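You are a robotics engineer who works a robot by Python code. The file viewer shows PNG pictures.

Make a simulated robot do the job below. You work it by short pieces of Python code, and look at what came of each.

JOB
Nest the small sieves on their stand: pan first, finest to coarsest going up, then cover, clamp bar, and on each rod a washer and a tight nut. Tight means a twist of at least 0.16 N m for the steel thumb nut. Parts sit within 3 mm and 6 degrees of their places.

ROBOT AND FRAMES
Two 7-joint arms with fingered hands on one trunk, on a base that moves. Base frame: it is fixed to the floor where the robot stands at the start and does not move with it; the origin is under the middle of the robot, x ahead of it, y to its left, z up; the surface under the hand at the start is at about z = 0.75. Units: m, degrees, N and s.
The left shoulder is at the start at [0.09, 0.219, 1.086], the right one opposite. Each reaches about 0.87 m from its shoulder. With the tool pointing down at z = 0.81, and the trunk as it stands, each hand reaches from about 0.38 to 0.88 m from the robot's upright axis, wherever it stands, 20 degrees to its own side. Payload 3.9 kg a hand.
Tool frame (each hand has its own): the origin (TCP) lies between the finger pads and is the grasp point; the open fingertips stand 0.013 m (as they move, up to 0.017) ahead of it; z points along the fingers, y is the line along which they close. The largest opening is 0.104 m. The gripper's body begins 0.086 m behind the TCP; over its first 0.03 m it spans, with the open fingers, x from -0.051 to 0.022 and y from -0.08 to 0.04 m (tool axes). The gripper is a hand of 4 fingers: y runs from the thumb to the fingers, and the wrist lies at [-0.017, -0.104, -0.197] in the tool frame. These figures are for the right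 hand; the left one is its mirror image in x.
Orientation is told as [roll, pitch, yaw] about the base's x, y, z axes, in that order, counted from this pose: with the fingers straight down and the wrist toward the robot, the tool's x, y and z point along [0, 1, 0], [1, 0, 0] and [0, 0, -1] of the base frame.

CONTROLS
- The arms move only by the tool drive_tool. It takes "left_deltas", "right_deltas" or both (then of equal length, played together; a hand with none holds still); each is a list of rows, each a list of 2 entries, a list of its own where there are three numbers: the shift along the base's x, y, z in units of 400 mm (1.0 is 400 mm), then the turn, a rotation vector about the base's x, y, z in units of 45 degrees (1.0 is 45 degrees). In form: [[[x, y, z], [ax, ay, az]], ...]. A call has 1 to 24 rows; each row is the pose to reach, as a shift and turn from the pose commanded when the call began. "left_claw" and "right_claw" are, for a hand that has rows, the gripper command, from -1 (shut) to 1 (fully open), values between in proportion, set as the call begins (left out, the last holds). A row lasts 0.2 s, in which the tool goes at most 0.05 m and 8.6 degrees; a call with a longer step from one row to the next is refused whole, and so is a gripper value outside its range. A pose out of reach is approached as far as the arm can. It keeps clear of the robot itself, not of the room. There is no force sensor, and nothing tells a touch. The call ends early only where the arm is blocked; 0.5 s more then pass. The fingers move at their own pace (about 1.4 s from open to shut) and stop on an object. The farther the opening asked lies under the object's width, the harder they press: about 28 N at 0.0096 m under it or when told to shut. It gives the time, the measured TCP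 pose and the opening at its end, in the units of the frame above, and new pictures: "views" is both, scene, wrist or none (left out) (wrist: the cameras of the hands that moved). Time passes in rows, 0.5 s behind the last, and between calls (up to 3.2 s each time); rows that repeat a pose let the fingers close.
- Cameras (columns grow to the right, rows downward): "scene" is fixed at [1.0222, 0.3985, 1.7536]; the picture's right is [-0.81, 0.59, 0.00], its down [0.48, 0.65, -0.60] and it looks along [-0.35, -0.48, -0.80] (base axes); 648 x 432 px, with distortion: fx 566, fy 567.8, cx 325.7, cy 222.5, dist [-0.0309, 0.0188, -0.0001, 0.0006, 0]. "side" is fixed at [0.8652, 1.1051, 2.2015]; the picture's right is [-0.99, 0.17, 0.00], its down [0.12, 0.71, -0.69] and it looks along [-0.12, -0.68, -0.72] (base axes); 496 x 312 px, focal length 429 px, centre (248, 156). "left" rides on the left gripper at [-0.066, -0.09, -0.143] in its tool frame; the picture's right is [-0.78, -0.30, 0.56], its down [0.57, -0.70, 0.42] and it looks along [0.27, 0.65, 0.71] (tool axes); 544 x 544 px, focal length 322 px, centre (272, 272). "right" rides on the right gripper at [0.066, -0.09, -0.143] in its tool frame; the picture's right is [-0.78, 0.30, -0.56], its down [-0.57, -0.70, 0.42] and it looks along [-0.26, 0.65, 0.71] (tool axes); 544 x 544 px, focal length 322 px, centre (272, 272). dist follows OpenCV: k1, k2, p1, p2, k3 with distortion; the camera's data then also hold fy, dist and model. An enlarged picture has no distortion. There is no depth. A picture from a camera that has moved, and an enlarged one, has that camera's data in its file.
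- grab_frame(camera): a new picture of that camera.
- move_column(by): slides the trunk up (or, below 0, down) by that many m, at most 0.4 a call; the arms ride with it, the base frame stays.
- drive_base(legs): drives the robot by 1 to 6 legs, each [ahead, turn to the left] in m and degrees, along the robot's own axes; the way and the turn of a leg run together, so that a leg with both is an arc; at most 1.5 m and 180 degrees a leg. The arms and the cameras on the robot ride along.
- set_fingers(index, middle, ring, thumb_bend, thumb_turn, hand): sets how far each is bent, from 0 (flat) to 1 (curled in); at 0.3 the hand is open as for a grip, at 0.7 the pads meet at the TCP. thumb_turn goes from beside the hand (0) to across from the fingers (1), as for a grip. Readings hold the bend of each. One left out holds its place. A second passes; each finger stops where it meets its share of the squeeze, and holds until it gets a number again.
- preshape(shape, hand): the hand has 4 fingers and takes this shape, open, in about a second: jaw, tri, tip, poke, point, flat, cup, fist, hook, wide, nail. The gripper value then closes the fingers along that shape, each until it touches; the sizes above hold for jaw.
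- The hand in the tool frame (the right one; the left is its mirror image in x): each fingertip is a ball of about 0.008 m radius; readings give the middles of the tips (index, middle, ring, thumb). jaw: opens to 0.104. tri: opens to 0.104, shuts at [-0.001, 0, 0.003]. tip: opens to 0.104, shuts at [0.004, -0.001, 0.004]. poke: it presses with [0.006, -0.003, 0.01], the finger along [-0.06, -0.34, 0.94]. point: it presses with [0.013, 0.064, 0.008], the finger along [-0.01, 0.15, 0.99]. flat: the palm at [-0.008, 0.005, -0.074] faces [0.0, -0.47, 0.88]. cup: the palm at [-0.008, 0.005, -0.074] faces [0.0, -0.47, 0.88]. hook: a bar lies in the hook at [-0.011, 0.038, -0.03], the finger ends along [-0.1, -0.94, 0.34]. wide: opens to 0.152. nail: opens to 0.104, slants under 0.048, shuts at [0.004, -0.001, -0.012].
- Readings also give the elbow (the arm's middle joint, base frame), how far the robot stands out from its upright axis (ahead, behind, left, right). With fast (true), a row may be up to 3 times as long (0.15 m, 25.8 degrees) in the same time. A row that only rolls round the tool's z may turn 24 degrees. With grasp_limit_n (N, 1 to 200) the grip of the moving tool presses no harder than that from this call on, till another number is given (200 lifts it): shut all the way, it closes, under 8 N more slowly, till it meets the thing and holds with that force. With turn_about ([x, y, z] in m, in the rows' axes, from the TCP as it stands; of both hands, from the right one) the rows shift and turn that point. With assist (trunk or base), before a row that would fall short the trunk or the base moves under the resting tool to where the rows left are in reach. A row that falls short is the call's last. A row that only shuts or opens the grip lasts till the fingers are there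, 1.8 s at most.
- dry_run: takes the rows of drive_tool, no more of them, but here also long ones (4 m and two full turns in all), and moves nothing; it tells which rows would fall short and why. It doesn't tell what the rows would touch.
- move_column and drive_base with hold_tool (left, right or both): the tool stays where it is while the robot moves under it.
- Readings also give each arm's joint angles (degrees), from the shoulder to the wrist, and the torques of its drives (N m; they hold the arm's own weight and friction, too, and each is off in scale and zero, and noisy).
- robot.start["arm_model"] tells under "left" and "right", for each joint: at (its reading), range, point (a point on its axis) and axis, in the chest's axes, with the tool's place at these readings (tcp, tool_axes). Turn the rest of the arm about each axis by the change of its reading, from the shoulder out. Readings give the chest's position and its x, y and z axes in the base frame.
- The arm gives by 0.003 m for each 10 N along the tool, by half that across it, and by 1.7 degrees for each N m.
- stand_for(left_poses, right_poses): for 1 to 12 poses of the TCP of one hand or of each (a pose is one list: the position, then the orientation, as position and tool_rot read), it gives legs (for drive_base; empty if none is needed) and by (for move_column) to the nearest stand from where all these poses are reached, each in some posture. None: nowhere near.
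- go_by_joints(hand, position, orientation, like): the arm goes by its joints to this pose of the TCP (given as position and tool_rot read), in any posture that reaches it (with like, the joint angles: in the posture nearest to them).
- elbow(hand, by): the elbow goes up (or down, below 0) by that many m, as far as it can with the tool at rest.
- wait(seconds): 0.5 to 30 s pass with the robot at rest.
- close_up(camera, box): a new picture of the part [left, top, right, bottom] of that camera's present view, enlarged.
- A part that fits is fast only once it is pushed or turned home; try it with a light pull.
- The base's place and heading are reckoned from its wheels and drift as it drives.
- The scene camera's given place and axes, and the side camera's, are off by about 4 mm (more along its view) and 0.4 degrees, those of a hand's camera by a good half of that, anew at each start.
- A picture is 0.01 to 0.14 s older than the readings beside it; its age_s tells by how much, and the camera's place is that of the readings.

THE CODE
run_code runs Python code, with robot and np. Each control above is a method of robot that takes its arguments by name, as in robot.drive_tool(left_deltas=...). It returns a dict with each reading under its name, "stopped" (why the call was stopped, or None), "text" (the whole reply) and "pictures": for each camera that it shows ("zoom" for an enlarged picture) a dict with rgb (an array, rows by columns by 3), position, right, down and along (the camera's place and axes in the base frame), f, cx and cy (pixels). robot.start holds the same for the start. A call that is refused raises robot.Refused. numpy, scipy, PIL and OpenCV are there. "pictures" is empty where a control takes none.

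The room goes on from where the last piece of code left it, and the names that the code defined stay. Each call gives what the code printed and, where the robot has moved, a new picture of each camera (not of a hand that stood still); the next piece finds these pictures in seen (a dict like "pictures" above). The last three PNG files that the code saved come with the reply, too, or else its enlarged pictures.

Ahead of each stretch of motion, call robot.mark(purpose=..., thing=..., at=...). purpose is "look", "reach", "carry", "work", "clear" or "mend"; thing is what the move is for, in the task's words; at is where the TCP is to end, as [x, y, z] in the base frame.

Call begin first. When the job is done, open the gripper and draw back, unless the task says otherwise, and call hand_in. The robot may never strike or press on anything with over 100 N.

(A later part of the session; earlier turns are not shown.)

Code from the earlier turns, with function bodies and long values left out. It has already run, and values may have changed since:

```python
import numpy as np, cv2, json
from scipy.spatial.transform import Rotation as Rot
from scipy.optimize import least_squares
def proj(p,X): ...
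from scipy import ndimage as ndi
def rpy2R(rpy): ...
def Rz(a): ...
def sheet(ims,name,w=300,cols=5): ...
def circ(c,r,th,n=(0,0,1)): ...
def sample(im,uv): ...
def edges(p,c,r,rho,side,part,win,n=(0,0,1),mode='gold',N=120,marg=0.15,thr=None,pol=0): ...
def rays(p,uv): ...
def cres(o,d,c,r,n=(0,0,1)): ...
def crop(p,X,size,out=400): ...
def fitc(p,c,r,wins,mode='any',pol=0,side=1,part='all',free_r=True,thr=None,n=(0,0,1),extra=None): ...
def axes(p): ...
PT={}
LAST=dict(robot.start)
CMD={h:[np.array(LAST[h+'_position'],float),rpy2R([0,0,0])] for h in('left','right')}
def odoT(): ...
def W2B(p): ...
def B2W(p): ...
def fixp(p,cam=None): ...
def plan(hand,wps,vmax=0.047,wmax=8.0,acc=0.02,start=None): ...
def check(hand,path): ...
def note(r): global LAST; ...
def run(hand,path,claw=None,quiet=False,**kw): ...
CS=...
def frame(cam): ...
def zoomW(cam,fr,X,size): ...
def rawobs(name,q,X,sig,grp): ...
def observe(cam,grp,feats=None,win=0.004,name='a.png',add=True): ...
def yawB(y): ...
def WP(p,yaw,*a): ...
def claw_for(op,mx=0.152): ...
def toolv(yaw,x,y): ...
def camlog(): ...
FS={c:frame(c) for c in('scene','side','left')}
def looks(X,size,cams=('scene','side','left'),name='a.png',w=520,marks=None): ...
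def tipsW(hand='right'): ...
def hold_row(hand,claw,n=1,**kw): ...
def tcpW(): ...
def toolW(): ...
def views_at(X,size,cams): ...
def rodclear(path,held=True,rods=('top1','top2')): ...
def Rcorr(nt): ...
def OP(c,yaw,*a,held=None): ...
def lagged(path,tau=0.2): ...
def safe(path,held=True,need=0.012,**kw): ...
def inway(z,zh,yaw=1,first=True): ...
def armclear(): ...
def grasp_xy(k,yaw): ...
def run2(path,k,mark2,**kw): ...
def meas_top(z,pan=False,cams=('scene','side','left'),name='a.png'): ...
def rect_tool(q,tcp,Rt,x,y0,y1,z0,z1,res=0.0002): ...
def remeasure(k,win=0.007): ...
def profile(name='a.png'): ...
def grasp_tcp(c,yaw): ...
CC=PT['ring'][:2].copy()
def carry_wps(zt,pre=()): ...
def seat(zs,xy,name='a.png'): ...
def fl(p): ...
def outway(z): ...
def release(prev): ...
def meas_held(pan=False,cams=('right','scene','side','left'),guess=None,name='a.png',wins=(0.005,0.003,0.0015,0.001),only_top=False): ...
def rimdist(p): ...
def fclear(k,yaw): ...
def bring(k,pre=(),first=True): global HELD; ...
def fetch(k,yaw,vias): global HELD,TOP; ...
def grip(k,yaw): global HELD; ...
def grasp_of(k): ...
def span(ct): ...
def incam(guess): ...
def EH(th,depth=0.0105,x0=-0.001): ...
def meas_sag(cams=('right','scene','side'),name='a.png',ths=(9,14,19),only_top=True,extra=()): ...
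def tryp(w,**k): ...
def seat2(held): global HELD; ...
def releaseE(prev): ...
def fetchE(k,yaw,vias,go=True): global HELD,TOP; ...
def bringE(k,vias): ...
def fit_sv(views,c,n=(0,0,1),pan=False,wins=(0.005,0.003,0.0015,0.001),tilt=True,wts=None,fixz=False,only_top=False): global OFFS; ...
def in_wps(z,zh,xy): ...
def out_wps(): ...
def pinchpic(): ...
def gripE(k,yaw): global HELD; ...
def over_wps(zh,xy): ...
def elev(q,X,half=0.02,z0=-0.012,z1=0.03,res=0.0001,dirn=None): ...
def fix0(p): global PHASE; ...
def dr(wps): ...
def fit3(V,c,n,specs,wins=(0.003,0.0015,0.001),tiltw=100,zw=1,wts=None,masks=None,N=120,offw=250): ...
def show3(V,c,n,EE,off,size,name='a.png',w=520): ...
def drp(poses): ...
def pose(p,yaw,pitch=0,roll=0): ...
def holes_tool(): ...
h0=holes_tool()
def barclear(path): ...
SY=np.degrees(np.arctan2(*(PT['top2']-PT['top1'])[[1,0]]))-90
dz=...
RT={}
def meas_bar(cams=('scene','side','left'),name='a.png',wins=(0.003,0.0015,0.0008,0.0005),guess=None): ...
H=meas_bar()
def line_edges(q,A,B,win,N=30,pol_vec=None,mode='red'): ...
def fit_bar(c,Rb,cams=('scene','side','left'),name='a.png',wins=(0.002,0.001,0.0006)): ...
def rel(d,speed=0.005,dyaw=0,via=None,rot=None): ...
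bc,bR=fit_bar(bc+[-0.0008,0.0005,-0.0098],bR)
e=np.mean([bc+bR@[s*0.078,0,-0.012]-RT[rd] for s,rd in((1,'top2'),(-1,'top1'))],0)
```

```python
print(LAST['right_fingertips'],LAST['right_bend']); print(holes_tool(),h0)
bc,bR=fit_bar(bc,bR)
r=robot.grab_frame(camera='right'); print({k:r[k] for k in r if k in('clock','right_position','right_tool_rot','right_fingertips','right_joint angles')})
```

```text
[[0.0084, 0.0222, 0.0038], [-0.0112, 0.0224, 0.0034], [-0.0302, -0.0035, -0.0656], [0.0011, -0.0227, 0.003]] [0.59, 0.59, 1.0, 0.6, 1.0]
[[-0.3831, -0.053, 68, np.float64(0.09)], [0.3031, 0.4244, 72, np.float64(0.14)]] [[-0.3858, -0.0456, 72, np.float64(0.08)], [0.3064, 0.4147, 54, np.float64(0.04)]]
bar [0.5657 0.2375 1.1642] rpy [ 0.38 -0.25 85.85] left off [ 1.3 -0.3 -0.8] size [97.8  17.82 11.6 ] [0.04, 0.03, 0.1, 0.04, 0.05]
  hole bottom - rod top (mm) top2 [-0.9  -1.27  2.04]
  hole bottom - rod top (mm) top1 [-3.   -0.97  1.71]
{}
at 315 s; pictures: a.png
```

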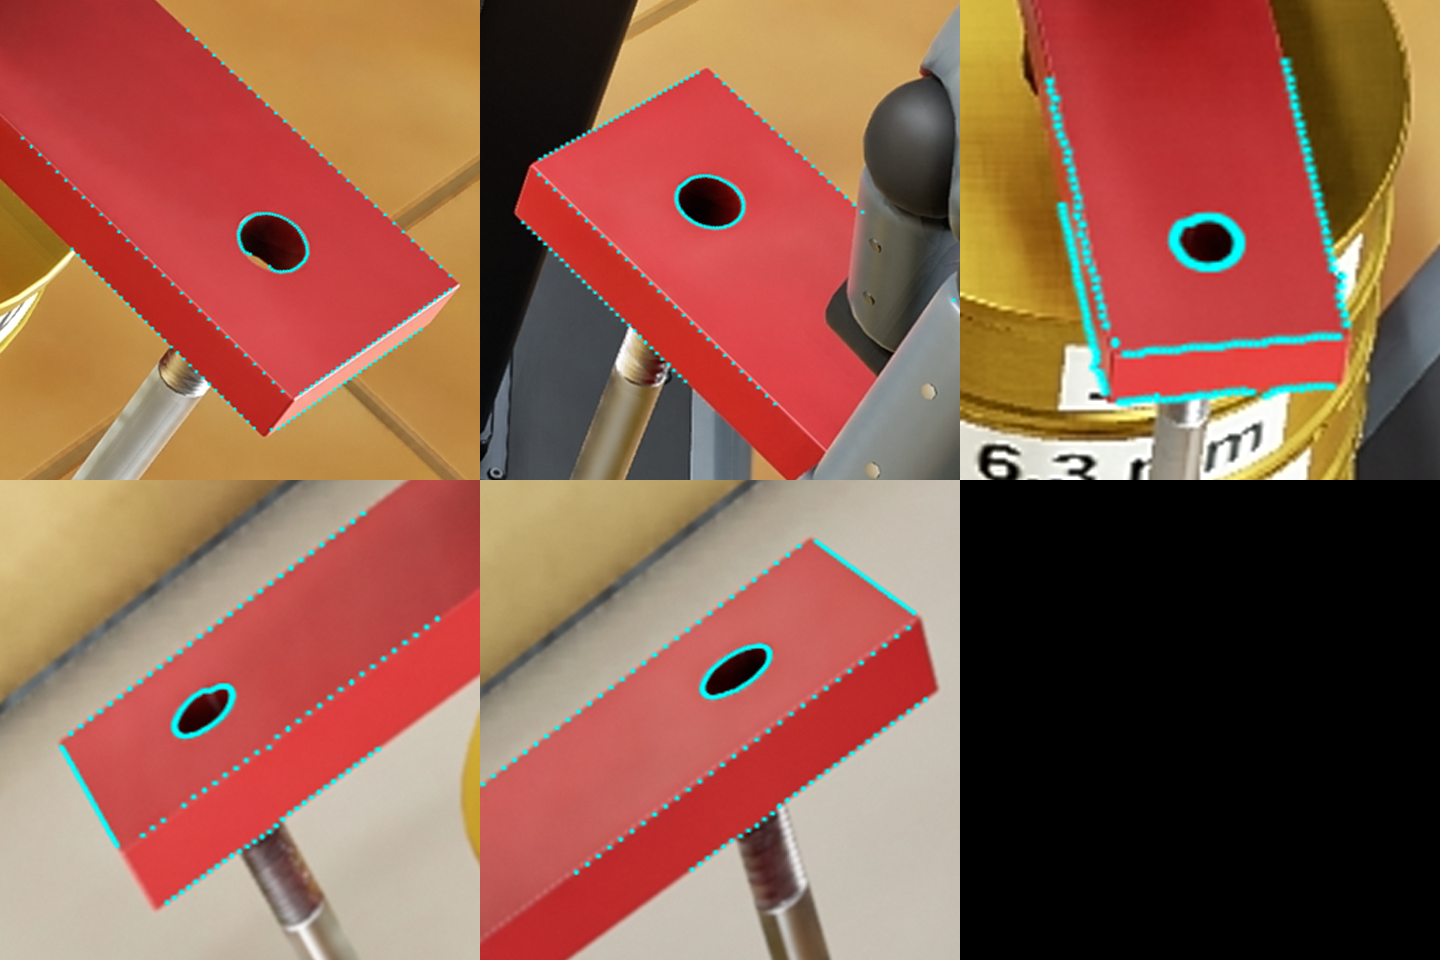

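```python
def bar_err():
    E=[bc+bR@[s*0.078,0,-0.012]-RT[rd] for s,rd in((1,'top2'),(-1,'top1'))]
    d=RT['top2']-RT['top1']; dy=np.degrees(np.arctan2(d[1],d[0])-np.arctan2(bR[1,0],bR[0,0]))
    return np.mean(E,0),dy,E
e,dy,E=bar_err(); print(e,dy)
run('right',rel([-e[0],-e[1],-0.0005],dyaw=dy,speed=0.003))
bc,bR=fit_bar(bc-[e[0],e[1],0.0005],Rz(dy)@bR); print(holes_tool()); print(bar_err())
```

```text
[-0.002  -0.0011  0.0019] 0.7780482429670187
t 316.0 right [0.573  0.2337 1.1657] [0.1, -0.2, -3.1] cmd [0.5747 0.2336 1.1637] [ 0.   0.  -2.9] open 0.0269 
  q [72.9, 13.2, -60.5, 75.6, 34.1, -111.2, 106.7] elbow [0.5229, -0.1194, 1.2906] chest [0.1204, -0.2146, 1.3596] stopped None
bar [0.5672 0.2393 1.1641] rpy [ 0.39 -0.22 86.26] left off [ 1.4  0.  -0.9] size [97.78 17.81 11.62] [0.04, 0.03, 0.1, 0.04, 0.04]
  hole bottom - rod top (mm) top2 [0.05 0.47 1.94]
  hole bottom - rod top (mm) top1 [-0.93  0.68  1.71]
[[-0.3832, -0.0531, 65, np.float64(0.11)], [0.2973, 0.4067, 25, np.float64(0.17)]]
(array([-0.0004,  0.0006,  0.0018]), np.float64(0.3625603265236934), [array([0.    , 0.0005, 0.0019]), array([-0.0009,  0.0007,  0.0017])])
at 316 s; pictures: scene, side, a.png
```

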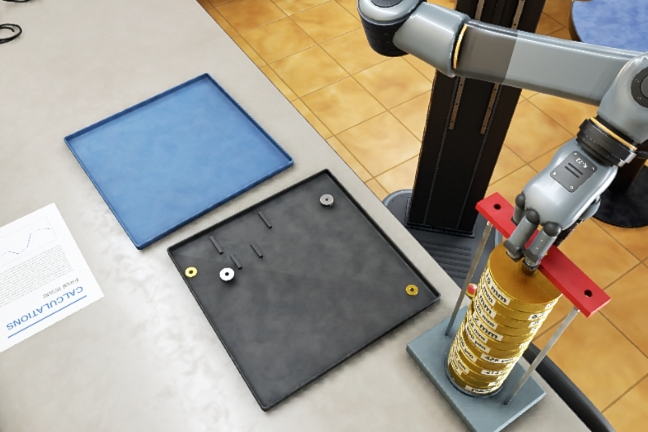

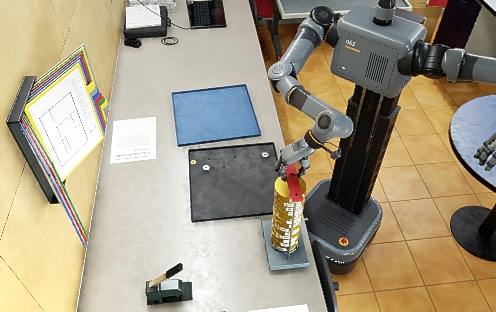

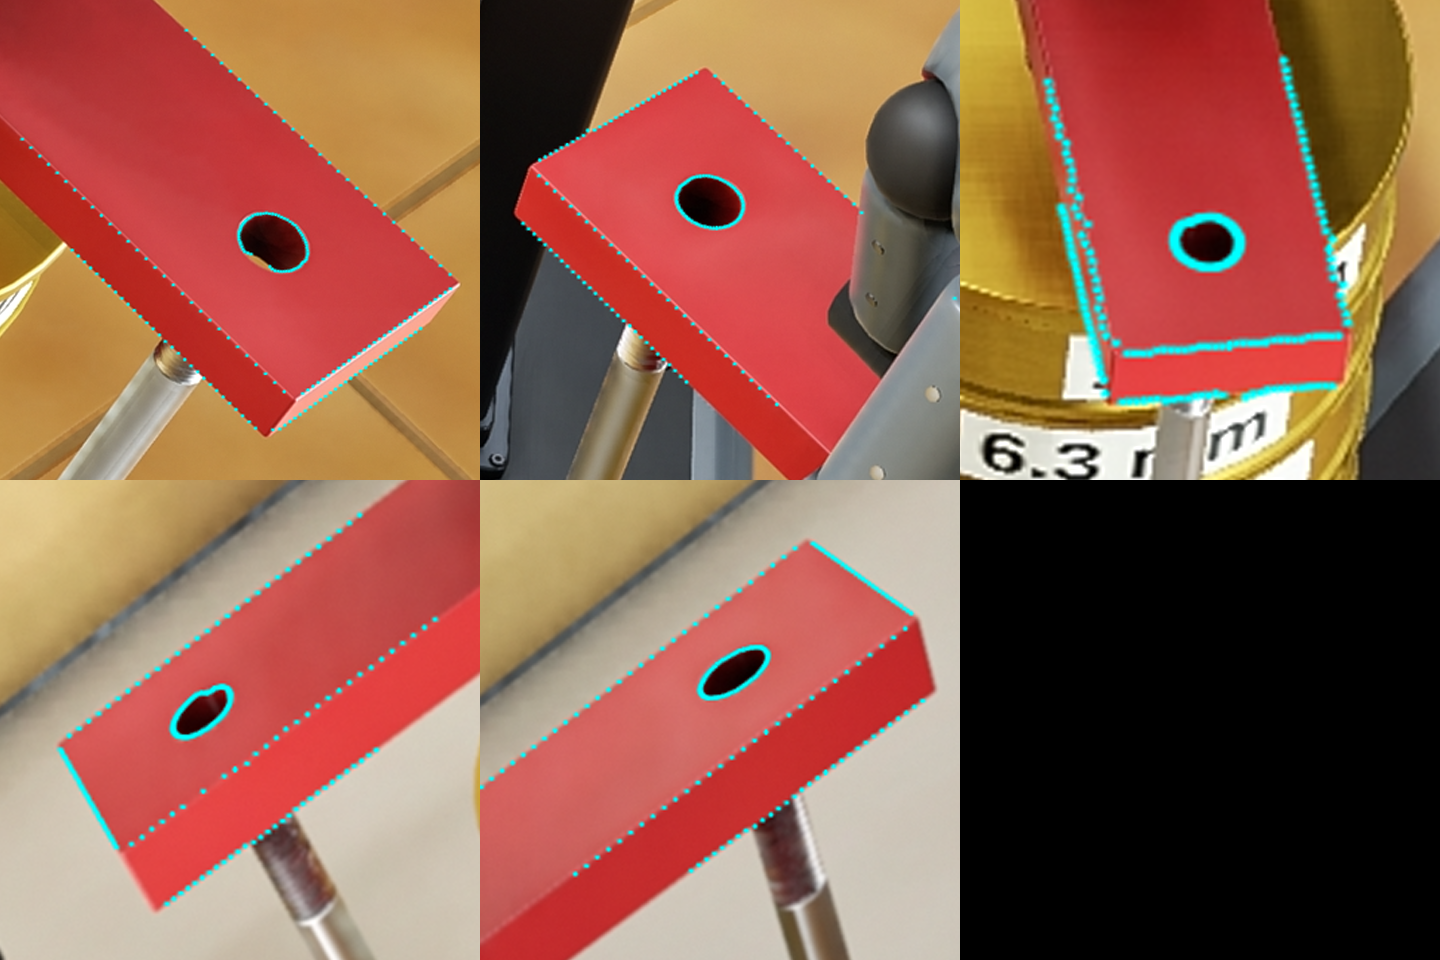

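```python
run('right',rel([0.0004,-0.0003,-0.008],dyaw=0.3,via=[[0.0004,-0.0003,-0.001]],speed=0.003))
bc,bR=fit_bar(bc+[0.0004,-0.0003,-0.008],bR); print(holes_tool()); e,dy,E=bar_err(); print(e,dy)
assert abs(E[0][2]-E[1][2])<0.0015 and e[2]<-0.0045
dz=1.135-bc[2]
run('right',rel([-e[0]*0.7,-e[1]*0.7,dz],dyaw=dy*0.7,via=[[-e[0]*0.7,-e[1]*0.7,-0.003]],speed=0.007))
bc,bR=fit_bar(bc+[-e[0]*0.7,-e[1]*0.7,dz],bR); print(holes_tool()); e,dy,E=bar_err(); print(e,dy)
```

```text
t 317.1 right [0.5751 0.2323 1.1569] [0.1, -0.1, -2.6] cmd [0.5751 0.2333 1.1557] [ 0.   0.  -2.6] open 0.0269 
  q [72.0, 13.4, -61.0, 75.9, 33.6, -110.4, 106.6] elbow [0.526, -0.1178, 1.2889] chest [0.1203, -0.2147, 1.3596] stopped None
bar [0.5681 0.2384 1.1562] rpy [ 0.49 -0.21 86.76] left off [ 1.6 -0.1 -1.2] size [97.81 17.8  11.64] [0.05, 0.02, 0.07, 0.03, 0.05]
  hole bottom - rod top (mm) top2 [ 0.27 -0.3  -6.  ]
  hole bottom - rod top (mm) top1 [ 0.66 -0.16 -6.2 ]
[[-0.3836, -0.053, 70, np.float64(0.14)], [0.2985, 0.4057, 29, np.float64(0.11)]]
[ 0.0005 -0.0002 -0.0061] -0.13852998562590862
t 318.2 right [0.5749 0.2323 1.1357] [0.1, -0.1, -2.6] cmd [0.5747 0.2335 1.1345] [ 0.   0.  -2.7] open 0.0264 
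  q [70.4, 12.8, -62.2, 74.9, 32.4, -108.5, 107.3] elbow [0.523, -0.1226, 1.2786] chest [0.1203, -0.2147, 1.3596] stopped None
bar [0.5675 0.2389 1.1345] rpy [ 1.02 -2.7  87.32] left off [0.1 0.  0.1] size [97.92 17.75 11.7 ] [0.07, 0.03, 0.11, 0.04, 0.06]
  hole bottom - rod top (mm) top2 [ -1.22   0.6  -24.29]
  hole bottom - rod top (mm) top1 [  0.68   0.83 -31.26]
[[-0.3751, -0.0552, 61, np.float64(0.19)], [0.3005, 0.4057, 31, np.float64(0.15)]]
[-0.0003  0.0007 -0.0278] -0.6923466467754602
at 318 s; pictures: scene, right, side, a.png
```

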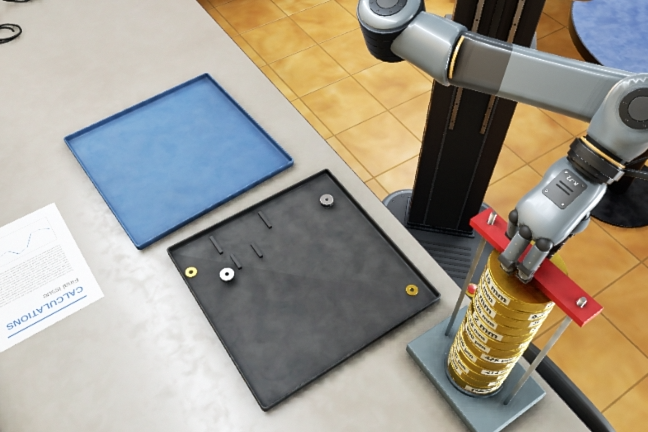

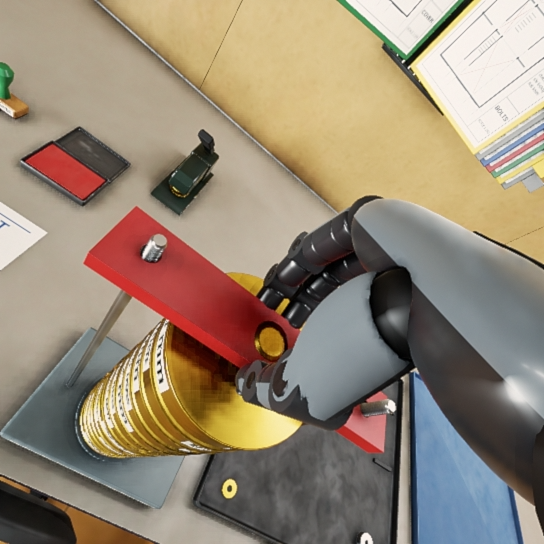

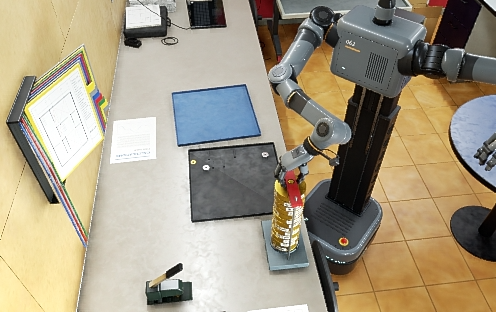

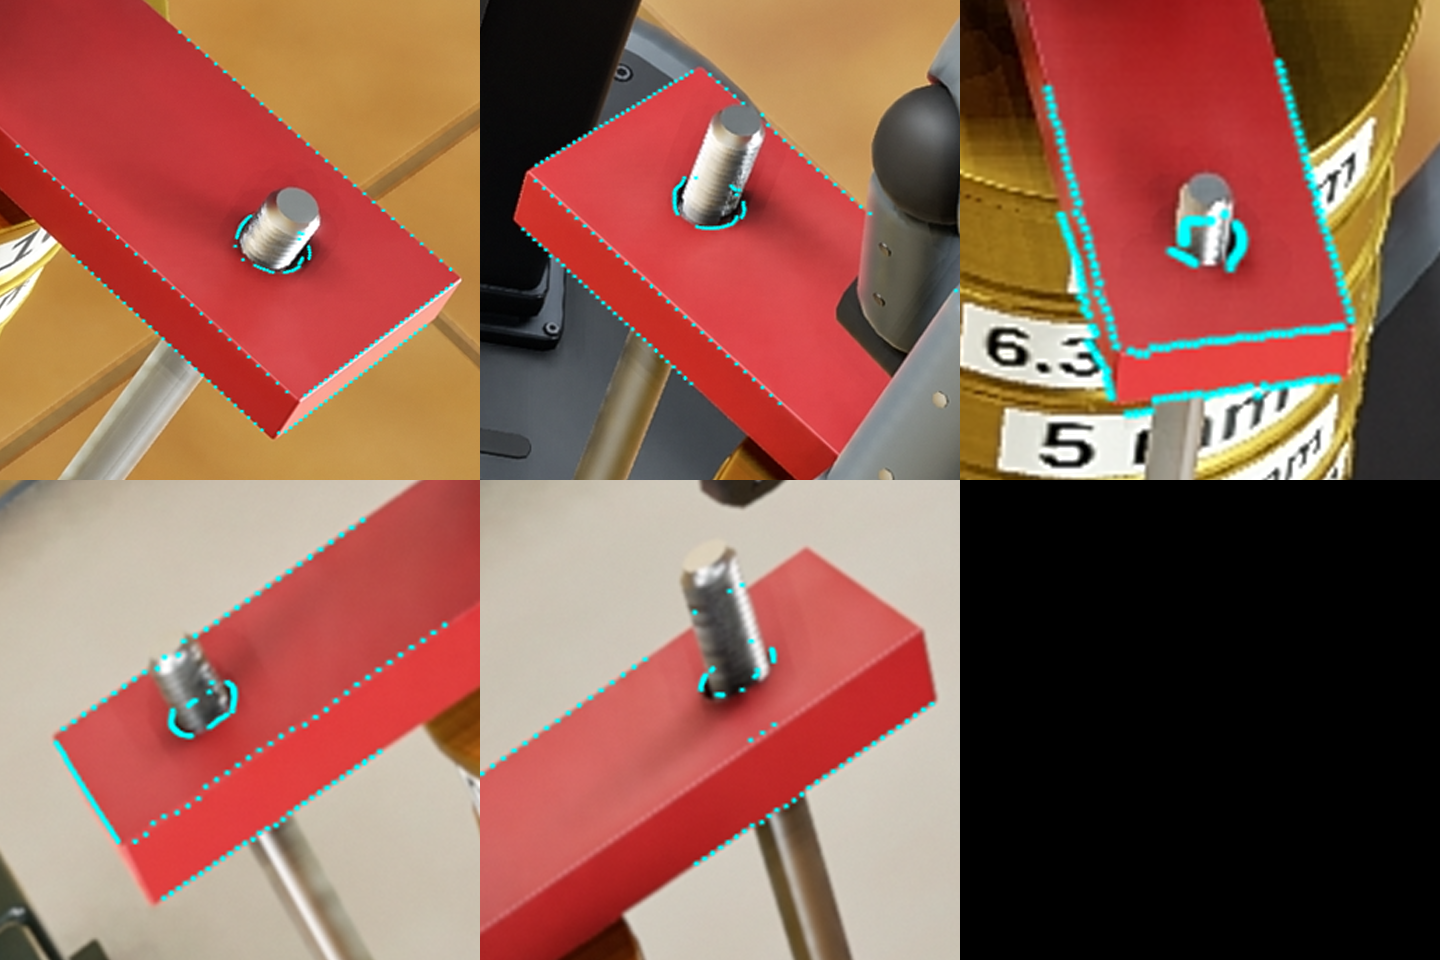

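```python
d=RT['top2']-RT['top1']; Rdes=Rot.from_euler('z',np.arctan2(d[1],d[0])).as_matrix()
rv=Rot.from_matrix(Rdes@bR.T).as_rotvec(); print(np.degrees(rv))
rv[1]*=0.5
dd=np.array([0.0002,-0.0005,1.1252-bc[2]+0.0003])
path=rel(dd,rot=Rot.from_rotvec(rv*0.9).as_matrix(),via=[dd*[1,1,0.35]],speed=0.003); print(len(path),check('right',path))
r=run('right',path); print(r['right_fingertips'],r['right_joint torques'])
bc,bR=fit_bar(bc+dd,Rdes,wins=(0.003,0.002,0.001,0.0006)); e,dy,E=bar_err(); print(e,dy)
```

```text
[-2.7476 -0.8733 -0.7162]
7 every row is in reach
t 319.9 right [0.5736 0.2324 1.1289] [-2.5, -0.5, -3.1] cmd [0.5749 0.233  1.1255] [-2.5 -0.5 -3.4] open 0.0265 
  q [73.3, 12.6, -65.8, 72.5, 36.8, -108.5, 108.2] elbow [0.5248, -0.1113, 1.2856] chest [0.1208, -0.2157, 1.3553] stopped None
[[0.0084, 0.0222, 0.0038], [-0.0112, 0.0224, 0.0034], [-0.0302, -0.0035, -0.0656], [-0.0004, -0.0244, 0.0034]] [16.33, 1.73, 7.53, 2.28, -1.05, -0.54, -0.15]
bar [0.5676 0.238  1.1273] rpy [ 0.19  0.38 87.28] left off [ 1.5 -0.1 -1.2] size [97.82 17.79 11.62] [0.06, 0.03, 0.07, 0.03, 0.07]
  hole bottom - rod top (mm) top2 [ -0.91  -0.88 -35.71]
  hole bottom - rod top (mm) top1 [  0.86  -0.81 -34.32]
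[-0.     -0.0008 -0.035 ] -0.6504983029427776
at 320 s; pictures: scene, right, side, a.png
```

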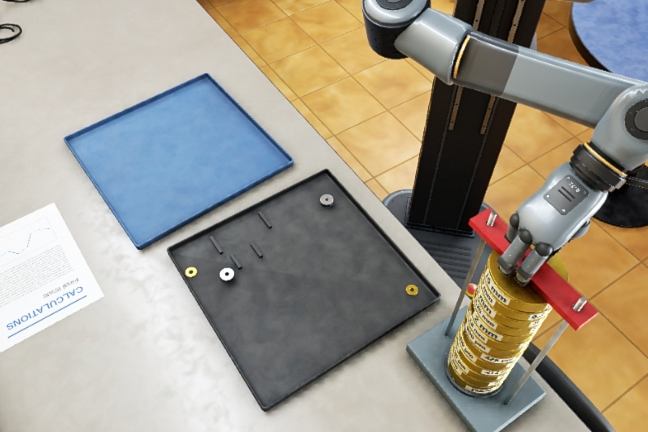

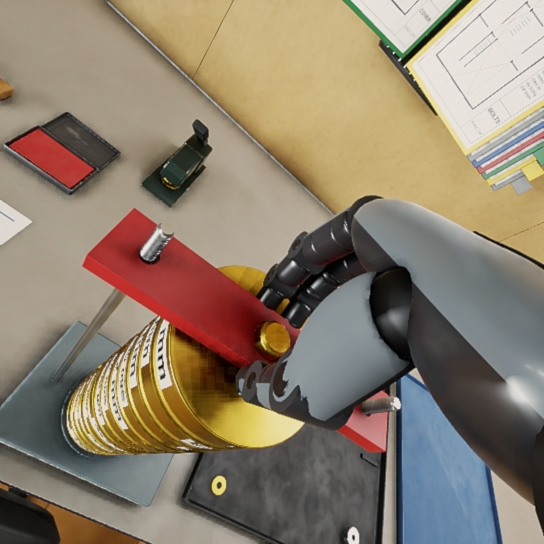

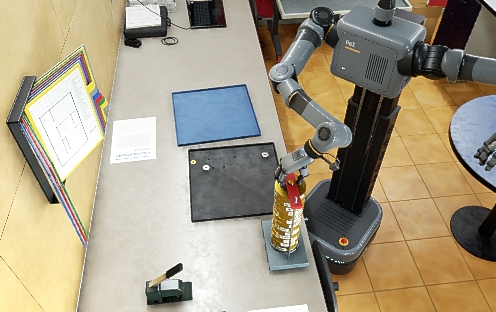

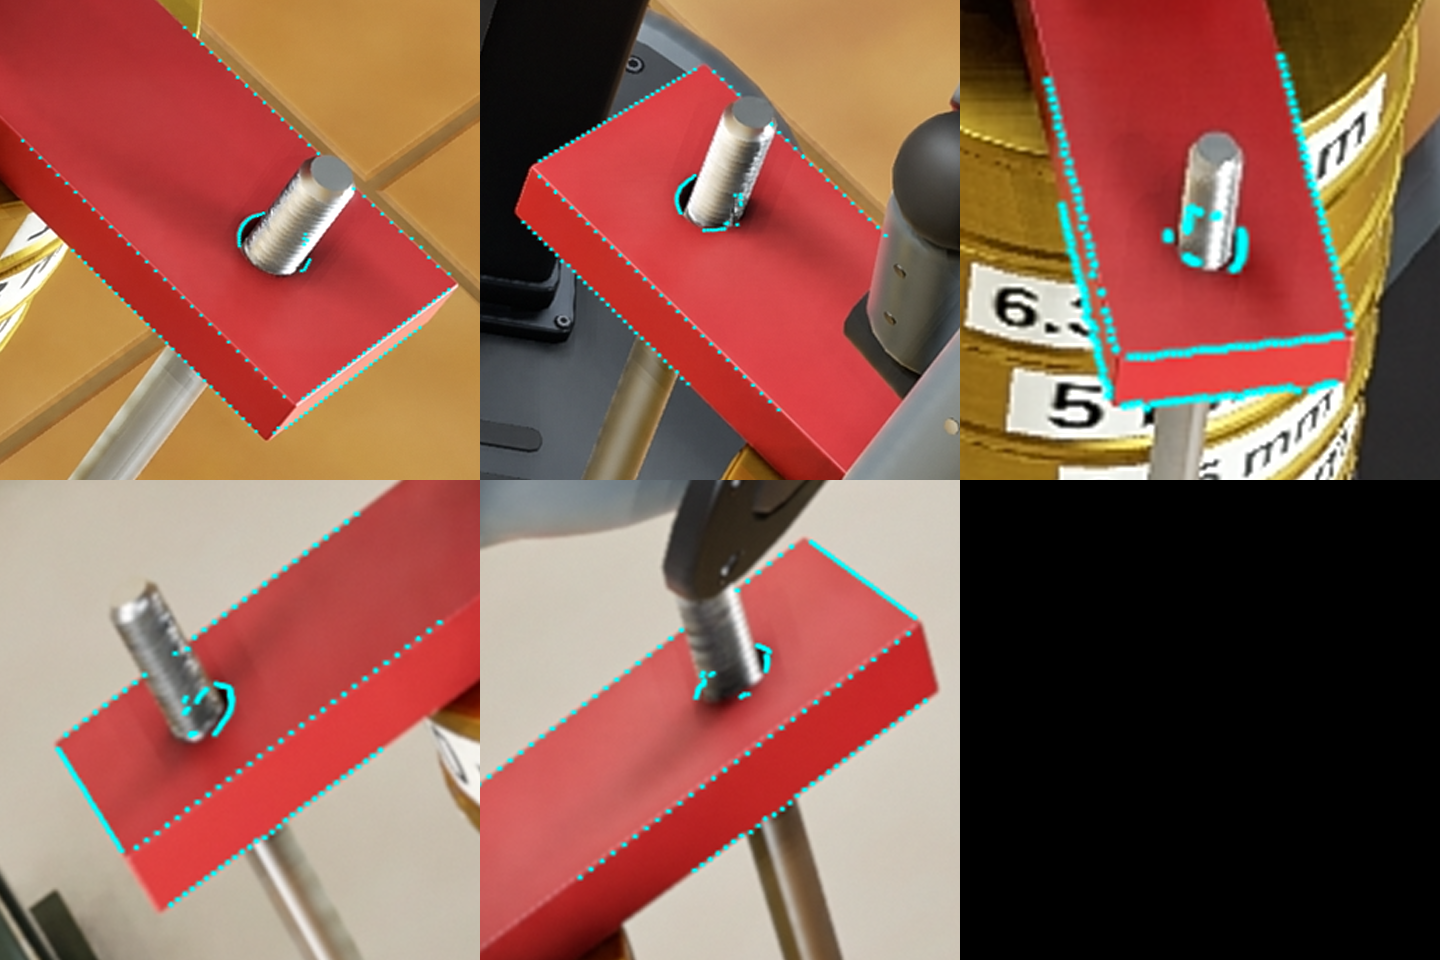

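```python
p=tcpW(); Rm=CMD['right'][1]
robot.mark(purpose='clear',thing='clamp bar',at=fl(p+[0,0,0.06]))
r=run('right',[(W2B(p+[0,0,0.002]),Rm),(W2B(p+[0,0,0.003]),Rm)],claw=claw_for(0.054,0.104)); print(r['right_fingertips'])
assert r['right_opening']>0.045
wps=[(W2B(p+[0,0,0.045]),Rm,0.015,0.02),WP([0.60,0.17,1.195],15,0.04),WP([0.61,0.05,1.17],40,0)]
path=safe(plan('right',wps),held=False)
r=run('right',path)
bc,bR=fit_bar(np.r_[bc[:2],1.1252],bR,wins=(0.003,0.002,0.001,0.0006),name='b.png'); print(bar_err())
V=looks(np.r_[CC,1.12],0.11,('scene','side','left'))
```

```text
t 321.4 right [0.5739 0.2311 1.1292] [-2.5, -0.7, -3.1] cmd [0.5749 0.233  1.1285] [-2.5 -0.5 -3.4] open 0.0539 
  q [73.8, 13.0, -66.6, 72.6, 37.8, -108.1, 108.6] elbow [0.5237, -0.1167, 1.2938] chest [0.1215, -0.216, 1.3581] stopped None
[[0.0101, 0.0352, 0.0048], [-0.0114, 0.0357, 0.0041], [-0.0302, -0.0076, -0.0545], [0.001, -0.0362, 0.0023]]
9 rows; clear (0.0285, 'top1', 4, 13) (0.0222, 'top1', 5, 13) every row is in reach
t 323.7 right [0.6118 0.043  1.1707] [-0.3, 0.0, 39.7] cmd [0.6142 0.0429 1.17  ] [ 0.   0.  39.5] open 0.054 
  q [48.0, 62.7, -49.0, 131.1, 42.6, -87.3, 73.3] elbow [0.6116, -0.3742, 1.2977] chest [0.1213, -0.2156, 1.3578] stopped None
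bar [0.5671 0.2379 1.1257] rpy [-0.05 -0.02 86.96] left off [ 1.7  0.1 -1.2] size [97.86 17.85 11.47] [0.05, 0.03, 0.08, 0.04, 0.05]
  hole bottom - rod top (mm) top2 [ -0.89  -0.87 -36.74]
  hole bottom - rod top (mm) top1 [  0.03  -0.77 -36.43]
(array([-0.0004, -0.0008, -0.0366]), np.float64(-0.33501279570103176), [array([-0.0009, -0.0009, -0.0367]), array([ 0.    , -0.0008, -0.0364])])
at 324 s; pictures: scene, right, side, b.png, a.png
```

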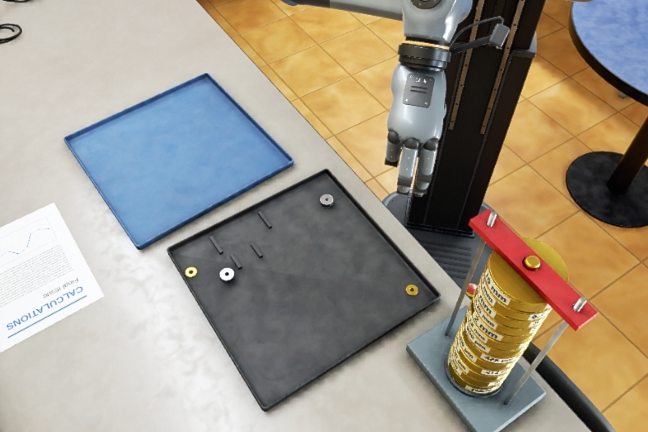

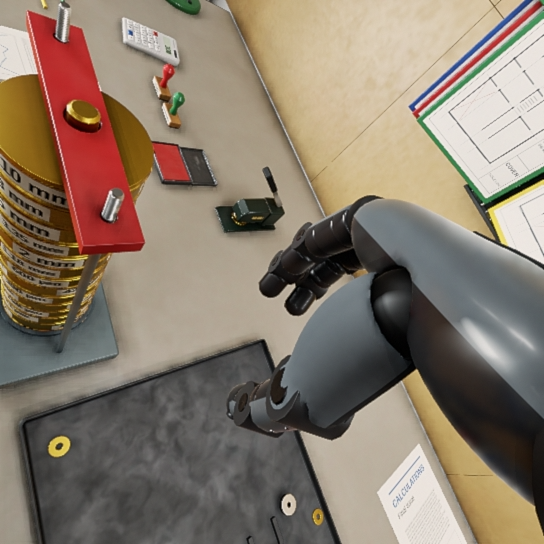

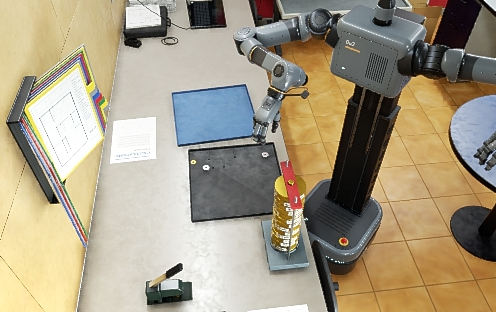

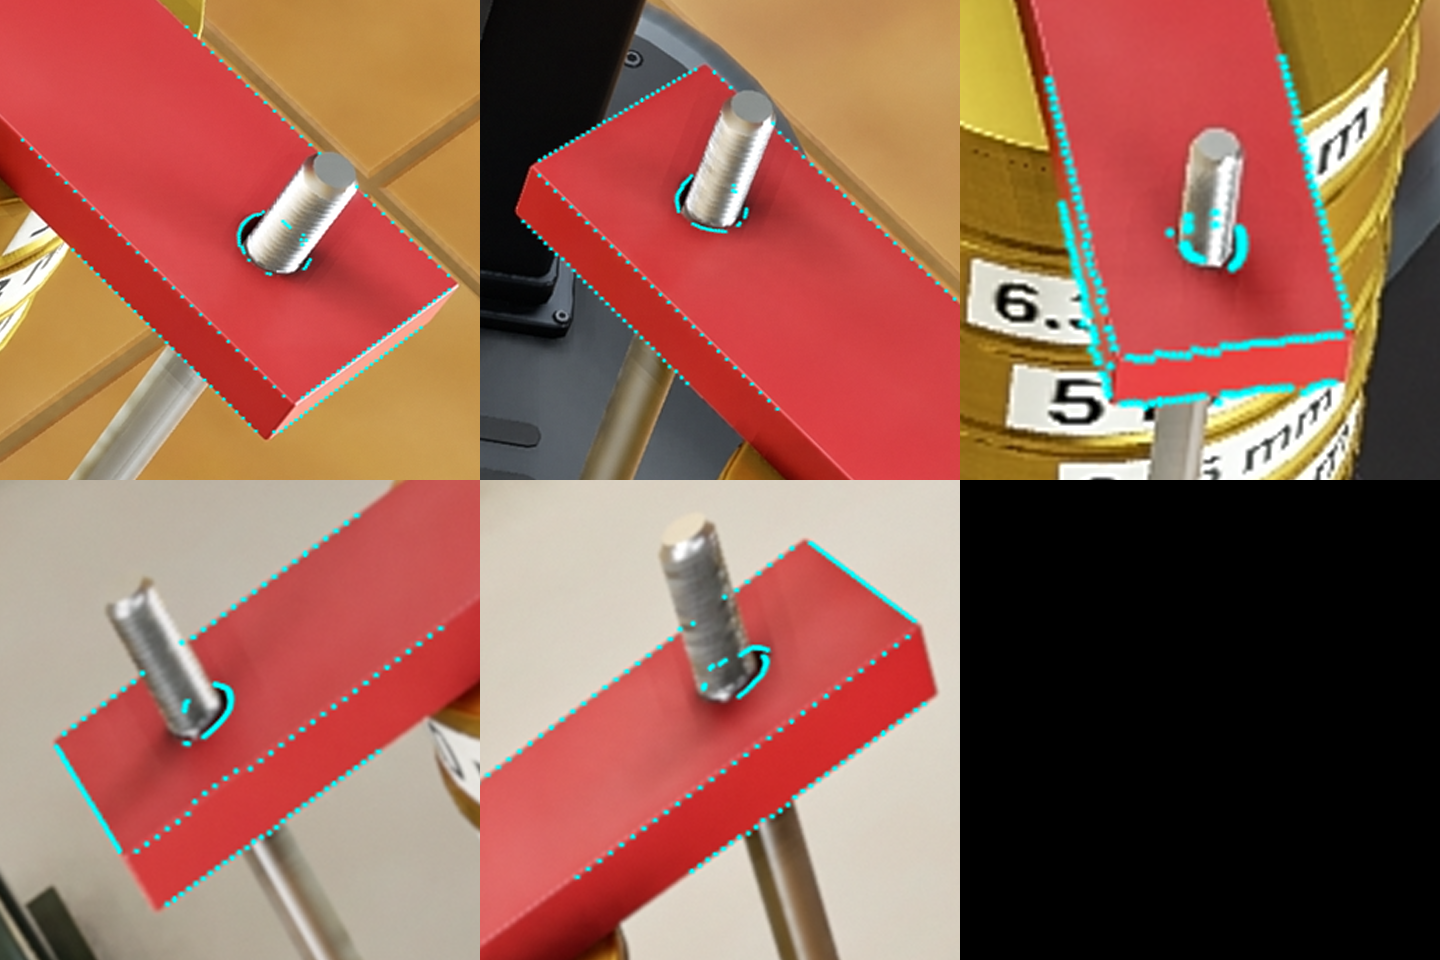

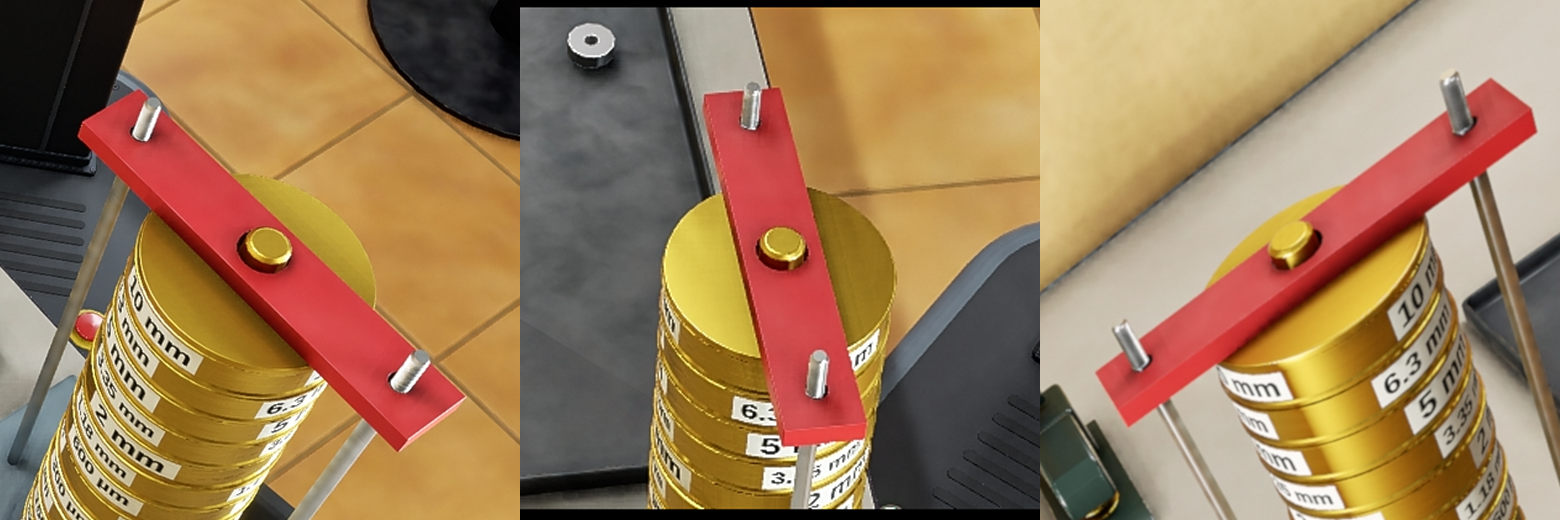

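```python
BARZ=bc[2]
wA=PT['wA']; print(wA,PT['wB'],PT['nA'],PT['nB'])
robot.mark(purpose='reach',thing='washer',at=fl([wA[0],wA[1],0.756]))
r=note(robot.preshape(shape='nail',hand='right')); print(r['text'][:1500])
path=plan('right',[WP([0.575,0.03,0.99],55,0.08),WP([wA[0],wA[1],0.85],62,0.04),WP([wA[0],wA[1],0.778],62,0,0.03)])
safe(path,held=False)
r=run('right',path,claw=claw_for(0.034,0.104)); print(r['right_fingertips'],r['right_bend'])
V=looks(wA+[0,0,0.015],0.04,('scene','side','right'),marks=np.vstack([wA,tipsW()]))
```

```text
[0.5396 0.0417 0.756 ] [ 0.8773 -0.2608  0.756 ] [ 0.544  -0.2404  0.768 ] [ 0.8226 -0.2052  0.768 ]
clock: 324.6
left_position: [0.0718, 0.4388, 1.3789]
left_tool_rot: [0.0, 0.0, 3.8]
left_opening: 0.1038
left_shape: jaw
left_bend: [0.3, 0.3, 0.3, 0.3, 0.98]
left_fingertips: [[-0.0119, 0.0588, 0.0031], [0.0115, 0.0604, 0.0043], [0.0358, 0.0599, 0.0001], [0.0007, -0.0607, 0.0013]]
left_joint angles: [-43.0, 92.5, 74.0, 94.2, 122.3, -91.7, -32.3]
left_joint torques: [3.61, 8.86, 10.36, -0.85, -0.15, 0.58, 0.1]
left_elbow: [-0.1938, 0.1844, 1.4094]
right_position: [0.6133, 0.0419, 1.1718]
right_tool_rot: [-0.4, 0.0, 39.6]
right_opening: 0.0925
right_shape: nail
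right_bend: [0.32, 0.92, 0.95, 0.35, 0.98]
right_fingertips: [[0.0122, 0.0577, 0.0034], [-0.0113, -0.0028, -0.0439], [-0.0303, -0.007, -0.0542], [-0.0007, -0.059, 0.0]]
right_joint angles: [47.9, 62.8, -48.9, 131.1, 42.7, -87.3, 73.4]
right_joint torques: [12.72, 4.31, 8.86, 1.95, -1.37, 0.28, -0.01]
right_elbow: [0.6116, -0.3742, 1.2977]
trunk travel left (down, up): [-0.811, 0.129]
robot x, y, heading: [0.1216, -0.216, 41.7]
stands out: [0.607, 0.241, 0.643, 0.512]
chest position: [0.1214, -0.2159, 1.3578]
chest axes: [[0.7469, 0.665, -0.0001], [-0.665, 0.7469, -0.0001], [0.0, 0.0001, 1.0]]
11 rows; clear (0.0644, 'top1', 10, 1) (0.0644, 'top1', 14, 1) every row is in reach
t 327.9 right [0.5421 0.0334 0.779 ] [-0.3, -0.2, 61.3] cmd [0.5437 0.0353 0.778 ] [ 0.   0.  61.5] open 0.0341 
  q [21.5, 39.1, -73.6, 86.8, -5.8, -36.9, 71.0] elbow [0.5092, -0.373, 1.1375] chest [0.1213, -0.2161, 1.3577] stopped None
[[0.0085, 0.0241, -0.0116], [-0.0109, -0.0023, -0.0449], [-0.0303, -0.007, -0.0542], [0.0003, -0.0263, -0.0125]] [0.69, 0.93, 0.95, 0.5, 1.0]
at 328 s; pictures: scene, right, side, a.png
```

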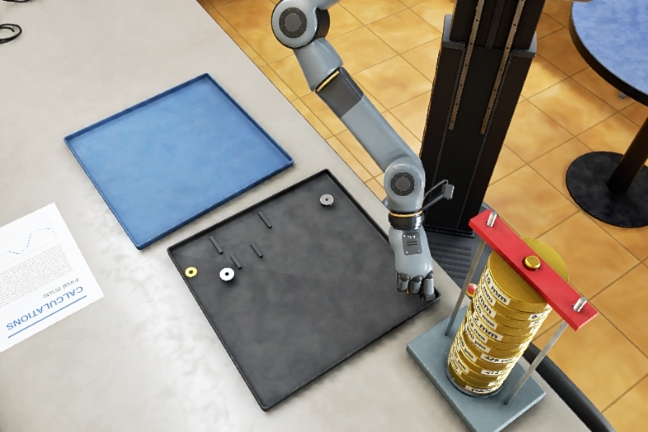

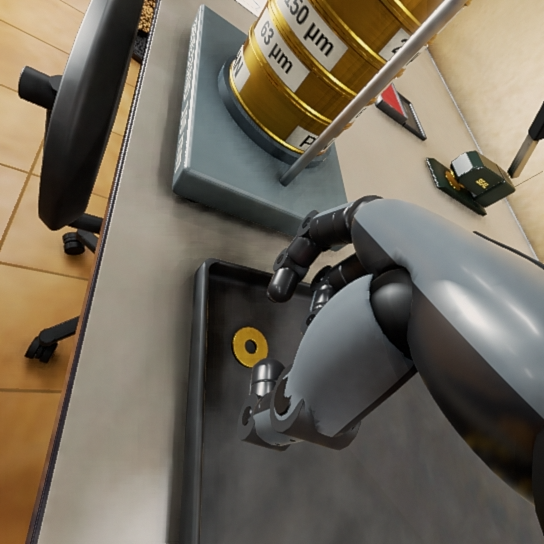

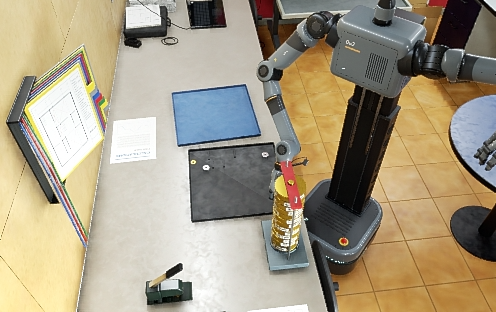

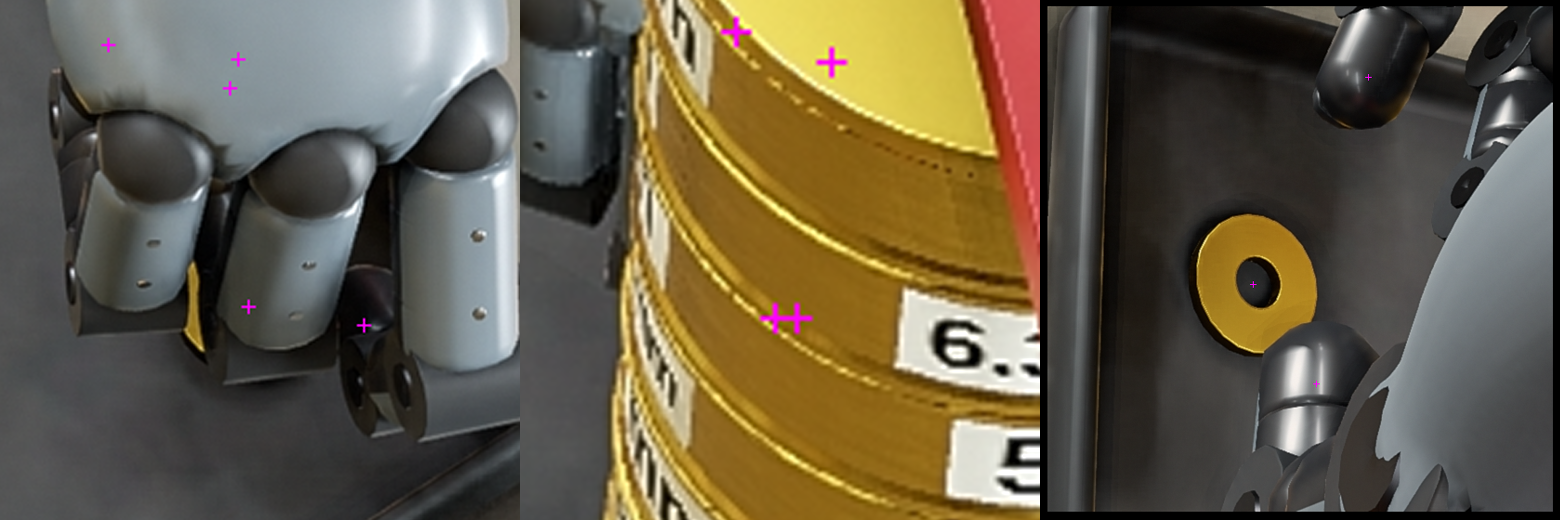

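```python
T=tipsW(); fr=frame('right')
a=zoomW('right',fr,T[0],0.016); b=zoomW('right',fr,T[3],0.016)
sheet([a['rgb'],b['rgb']],'a.png',700,2)
```

```text
at 328 s; pictures: a.png
```

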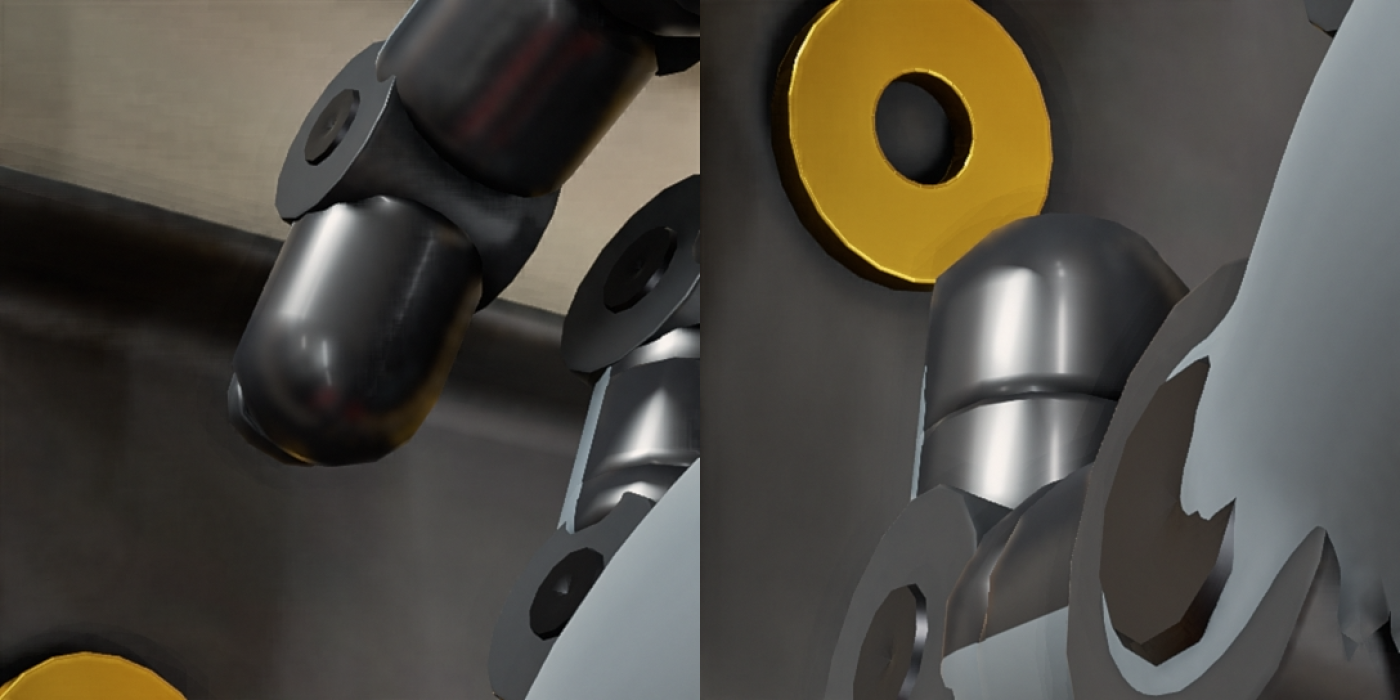

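```python
def readW():
    return B2W(LAST['right_position']),odoT()[0]@rpy2R(LAST['right_tool_rot'])
q=fixp(frame('right')); pr,Rr=readW()
MNT=(Rr.T@(q['position']-pr),Rr.T@axes(q)); print(MNT)
def toolpic(q):
    """hand-camera picture re-placed on the commanded tool pose (free of reading noise)"""
    A=toolW()@MNT[1]; A0=axes(fixp(frame('right'))) if False else None
    return q
def in_tool(X):
    pr,Rr=readW(); return Rr.T@(np.array(X)-pr)
WSP=[(0.0119,-0.0001,'all',1,'any',1),(0.00435,-0.0001,'all',-1,'any',1)]
q=zoomW('right',frame('right'),wA,0.02)
c,n,EE,info,of=fit3({'right':q},wA,(0,0,1),WSP,wins=(0.003,0.0015,0.0007,0.0005),tiltw=1e5,zw=10); print(c,(c-wA)*1000,info,'tool',in_tool(c)*1000)
c2,rs,E,m=fitc(q,wA,0.012,(0.003,0.0015,0.0007),pol=1,side=1,extra=[(0.00435,1,-1)]); print(c2,rs,m,'tool',in_tool(c2)*1000)
print(CS)
show3({'right':q},c,n,EE,of,0.018,w=800)
```

```text
(array([ 0.0661, -0.0872, -0.1414]), array([[-0.7747, -0.5743, -0.2646],
       [ 0.2976, -0.7003,  0.6489],
       [-0.558 ,  0.4238,  0.7135]]))
[0.5396 0.0416 0.758 ] [ 0.0483 -0.0906  1.9277] {'right': (222, 0.04)} tool [-0.4514  2.2871 21.0477]
[0.5408 0.0421 0.756 ] [np.float64(0.01201080238077914), np.float64(0.004440741654366315)] 0.01826293868457951 tool [-1.1955  3.3003 22.9829]
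{'w': (0.012, [(0.0044, 1, -1)], 1, 0.016), 'n': (0.0148, [(0.0043, 1, -1)], 1, 0.022), 'bh0': (0.0115, None, -1, 0.02), 'bh': (0.0049, None, -1, 0.015), 'cover': (0.0519, None, 1, 0.06), 'ring': (0.056, [(0.0484, 1, -1)], 1, 0.07)}
at 328 s; pictures: a.png
```

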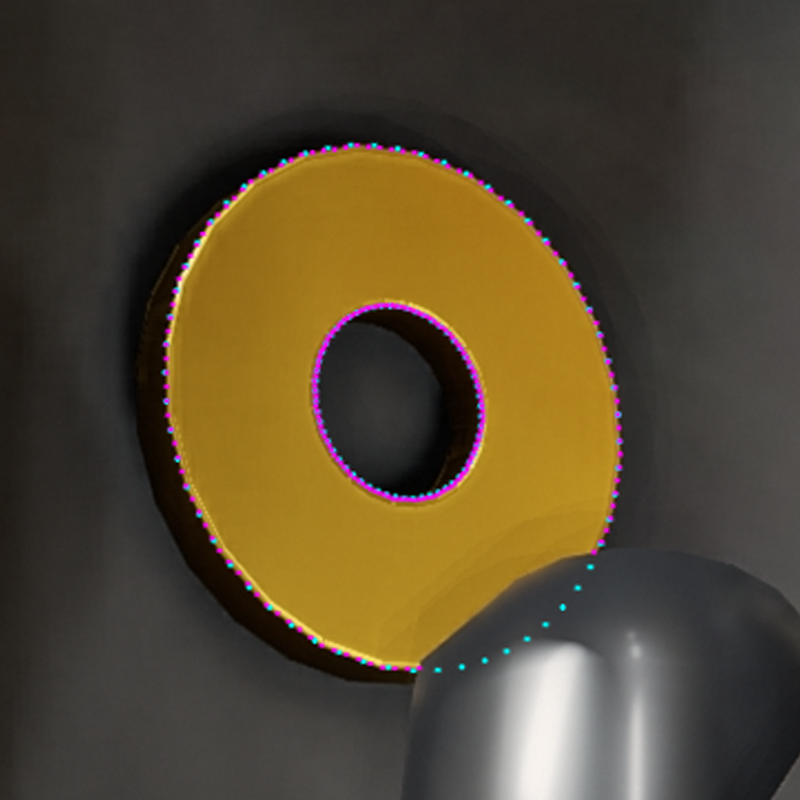

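```python
for r_,part,sd in ((0.0044,'far',-1),(0.012,'near',1)):
    best=[]
    e=edges(q,c2-[0,0,0.0028],r_,0,sd,part,0.0006,mode='any',pol=0,thr=0.7,N=120)
    d=rays(q,e)
    for t in np.arange(0.0015,0.0045,0.0001): best.append((np.median(np.abs(cres(q['position'],d,c2-[0,0,t],r_))),round(t,4)))
    print(part,len(e),min(best))
im=np.clip(255*(q['rgb']/255.)**0.55,0,255).astype(np.uint8).copy()
for t,col in((0.002,(255,0,255)),(0.003,(0,255,255))):
    for r_ in(0.0044,0.012):
        for u in proj(q,circ(c2-[0,0,t],r_,np.linspace(0,2*np.pi,50))[0]): cv2.circle(im,(int(u[0]*16),int(u[1]*16)),10,col,-1,cv2.LINE_AA,4)
sheet([crop(dict(q,rgb=im),c2,0.017,900)],'a.png',900,1)
```

```text
far 60 (np.float64(4.354164010979614e-05), np.float64(0.0028))
near 49 (np.float64(3.5593294139782405e-05), np.float64(0.0028))
at 328 s; pictures: a.png
```

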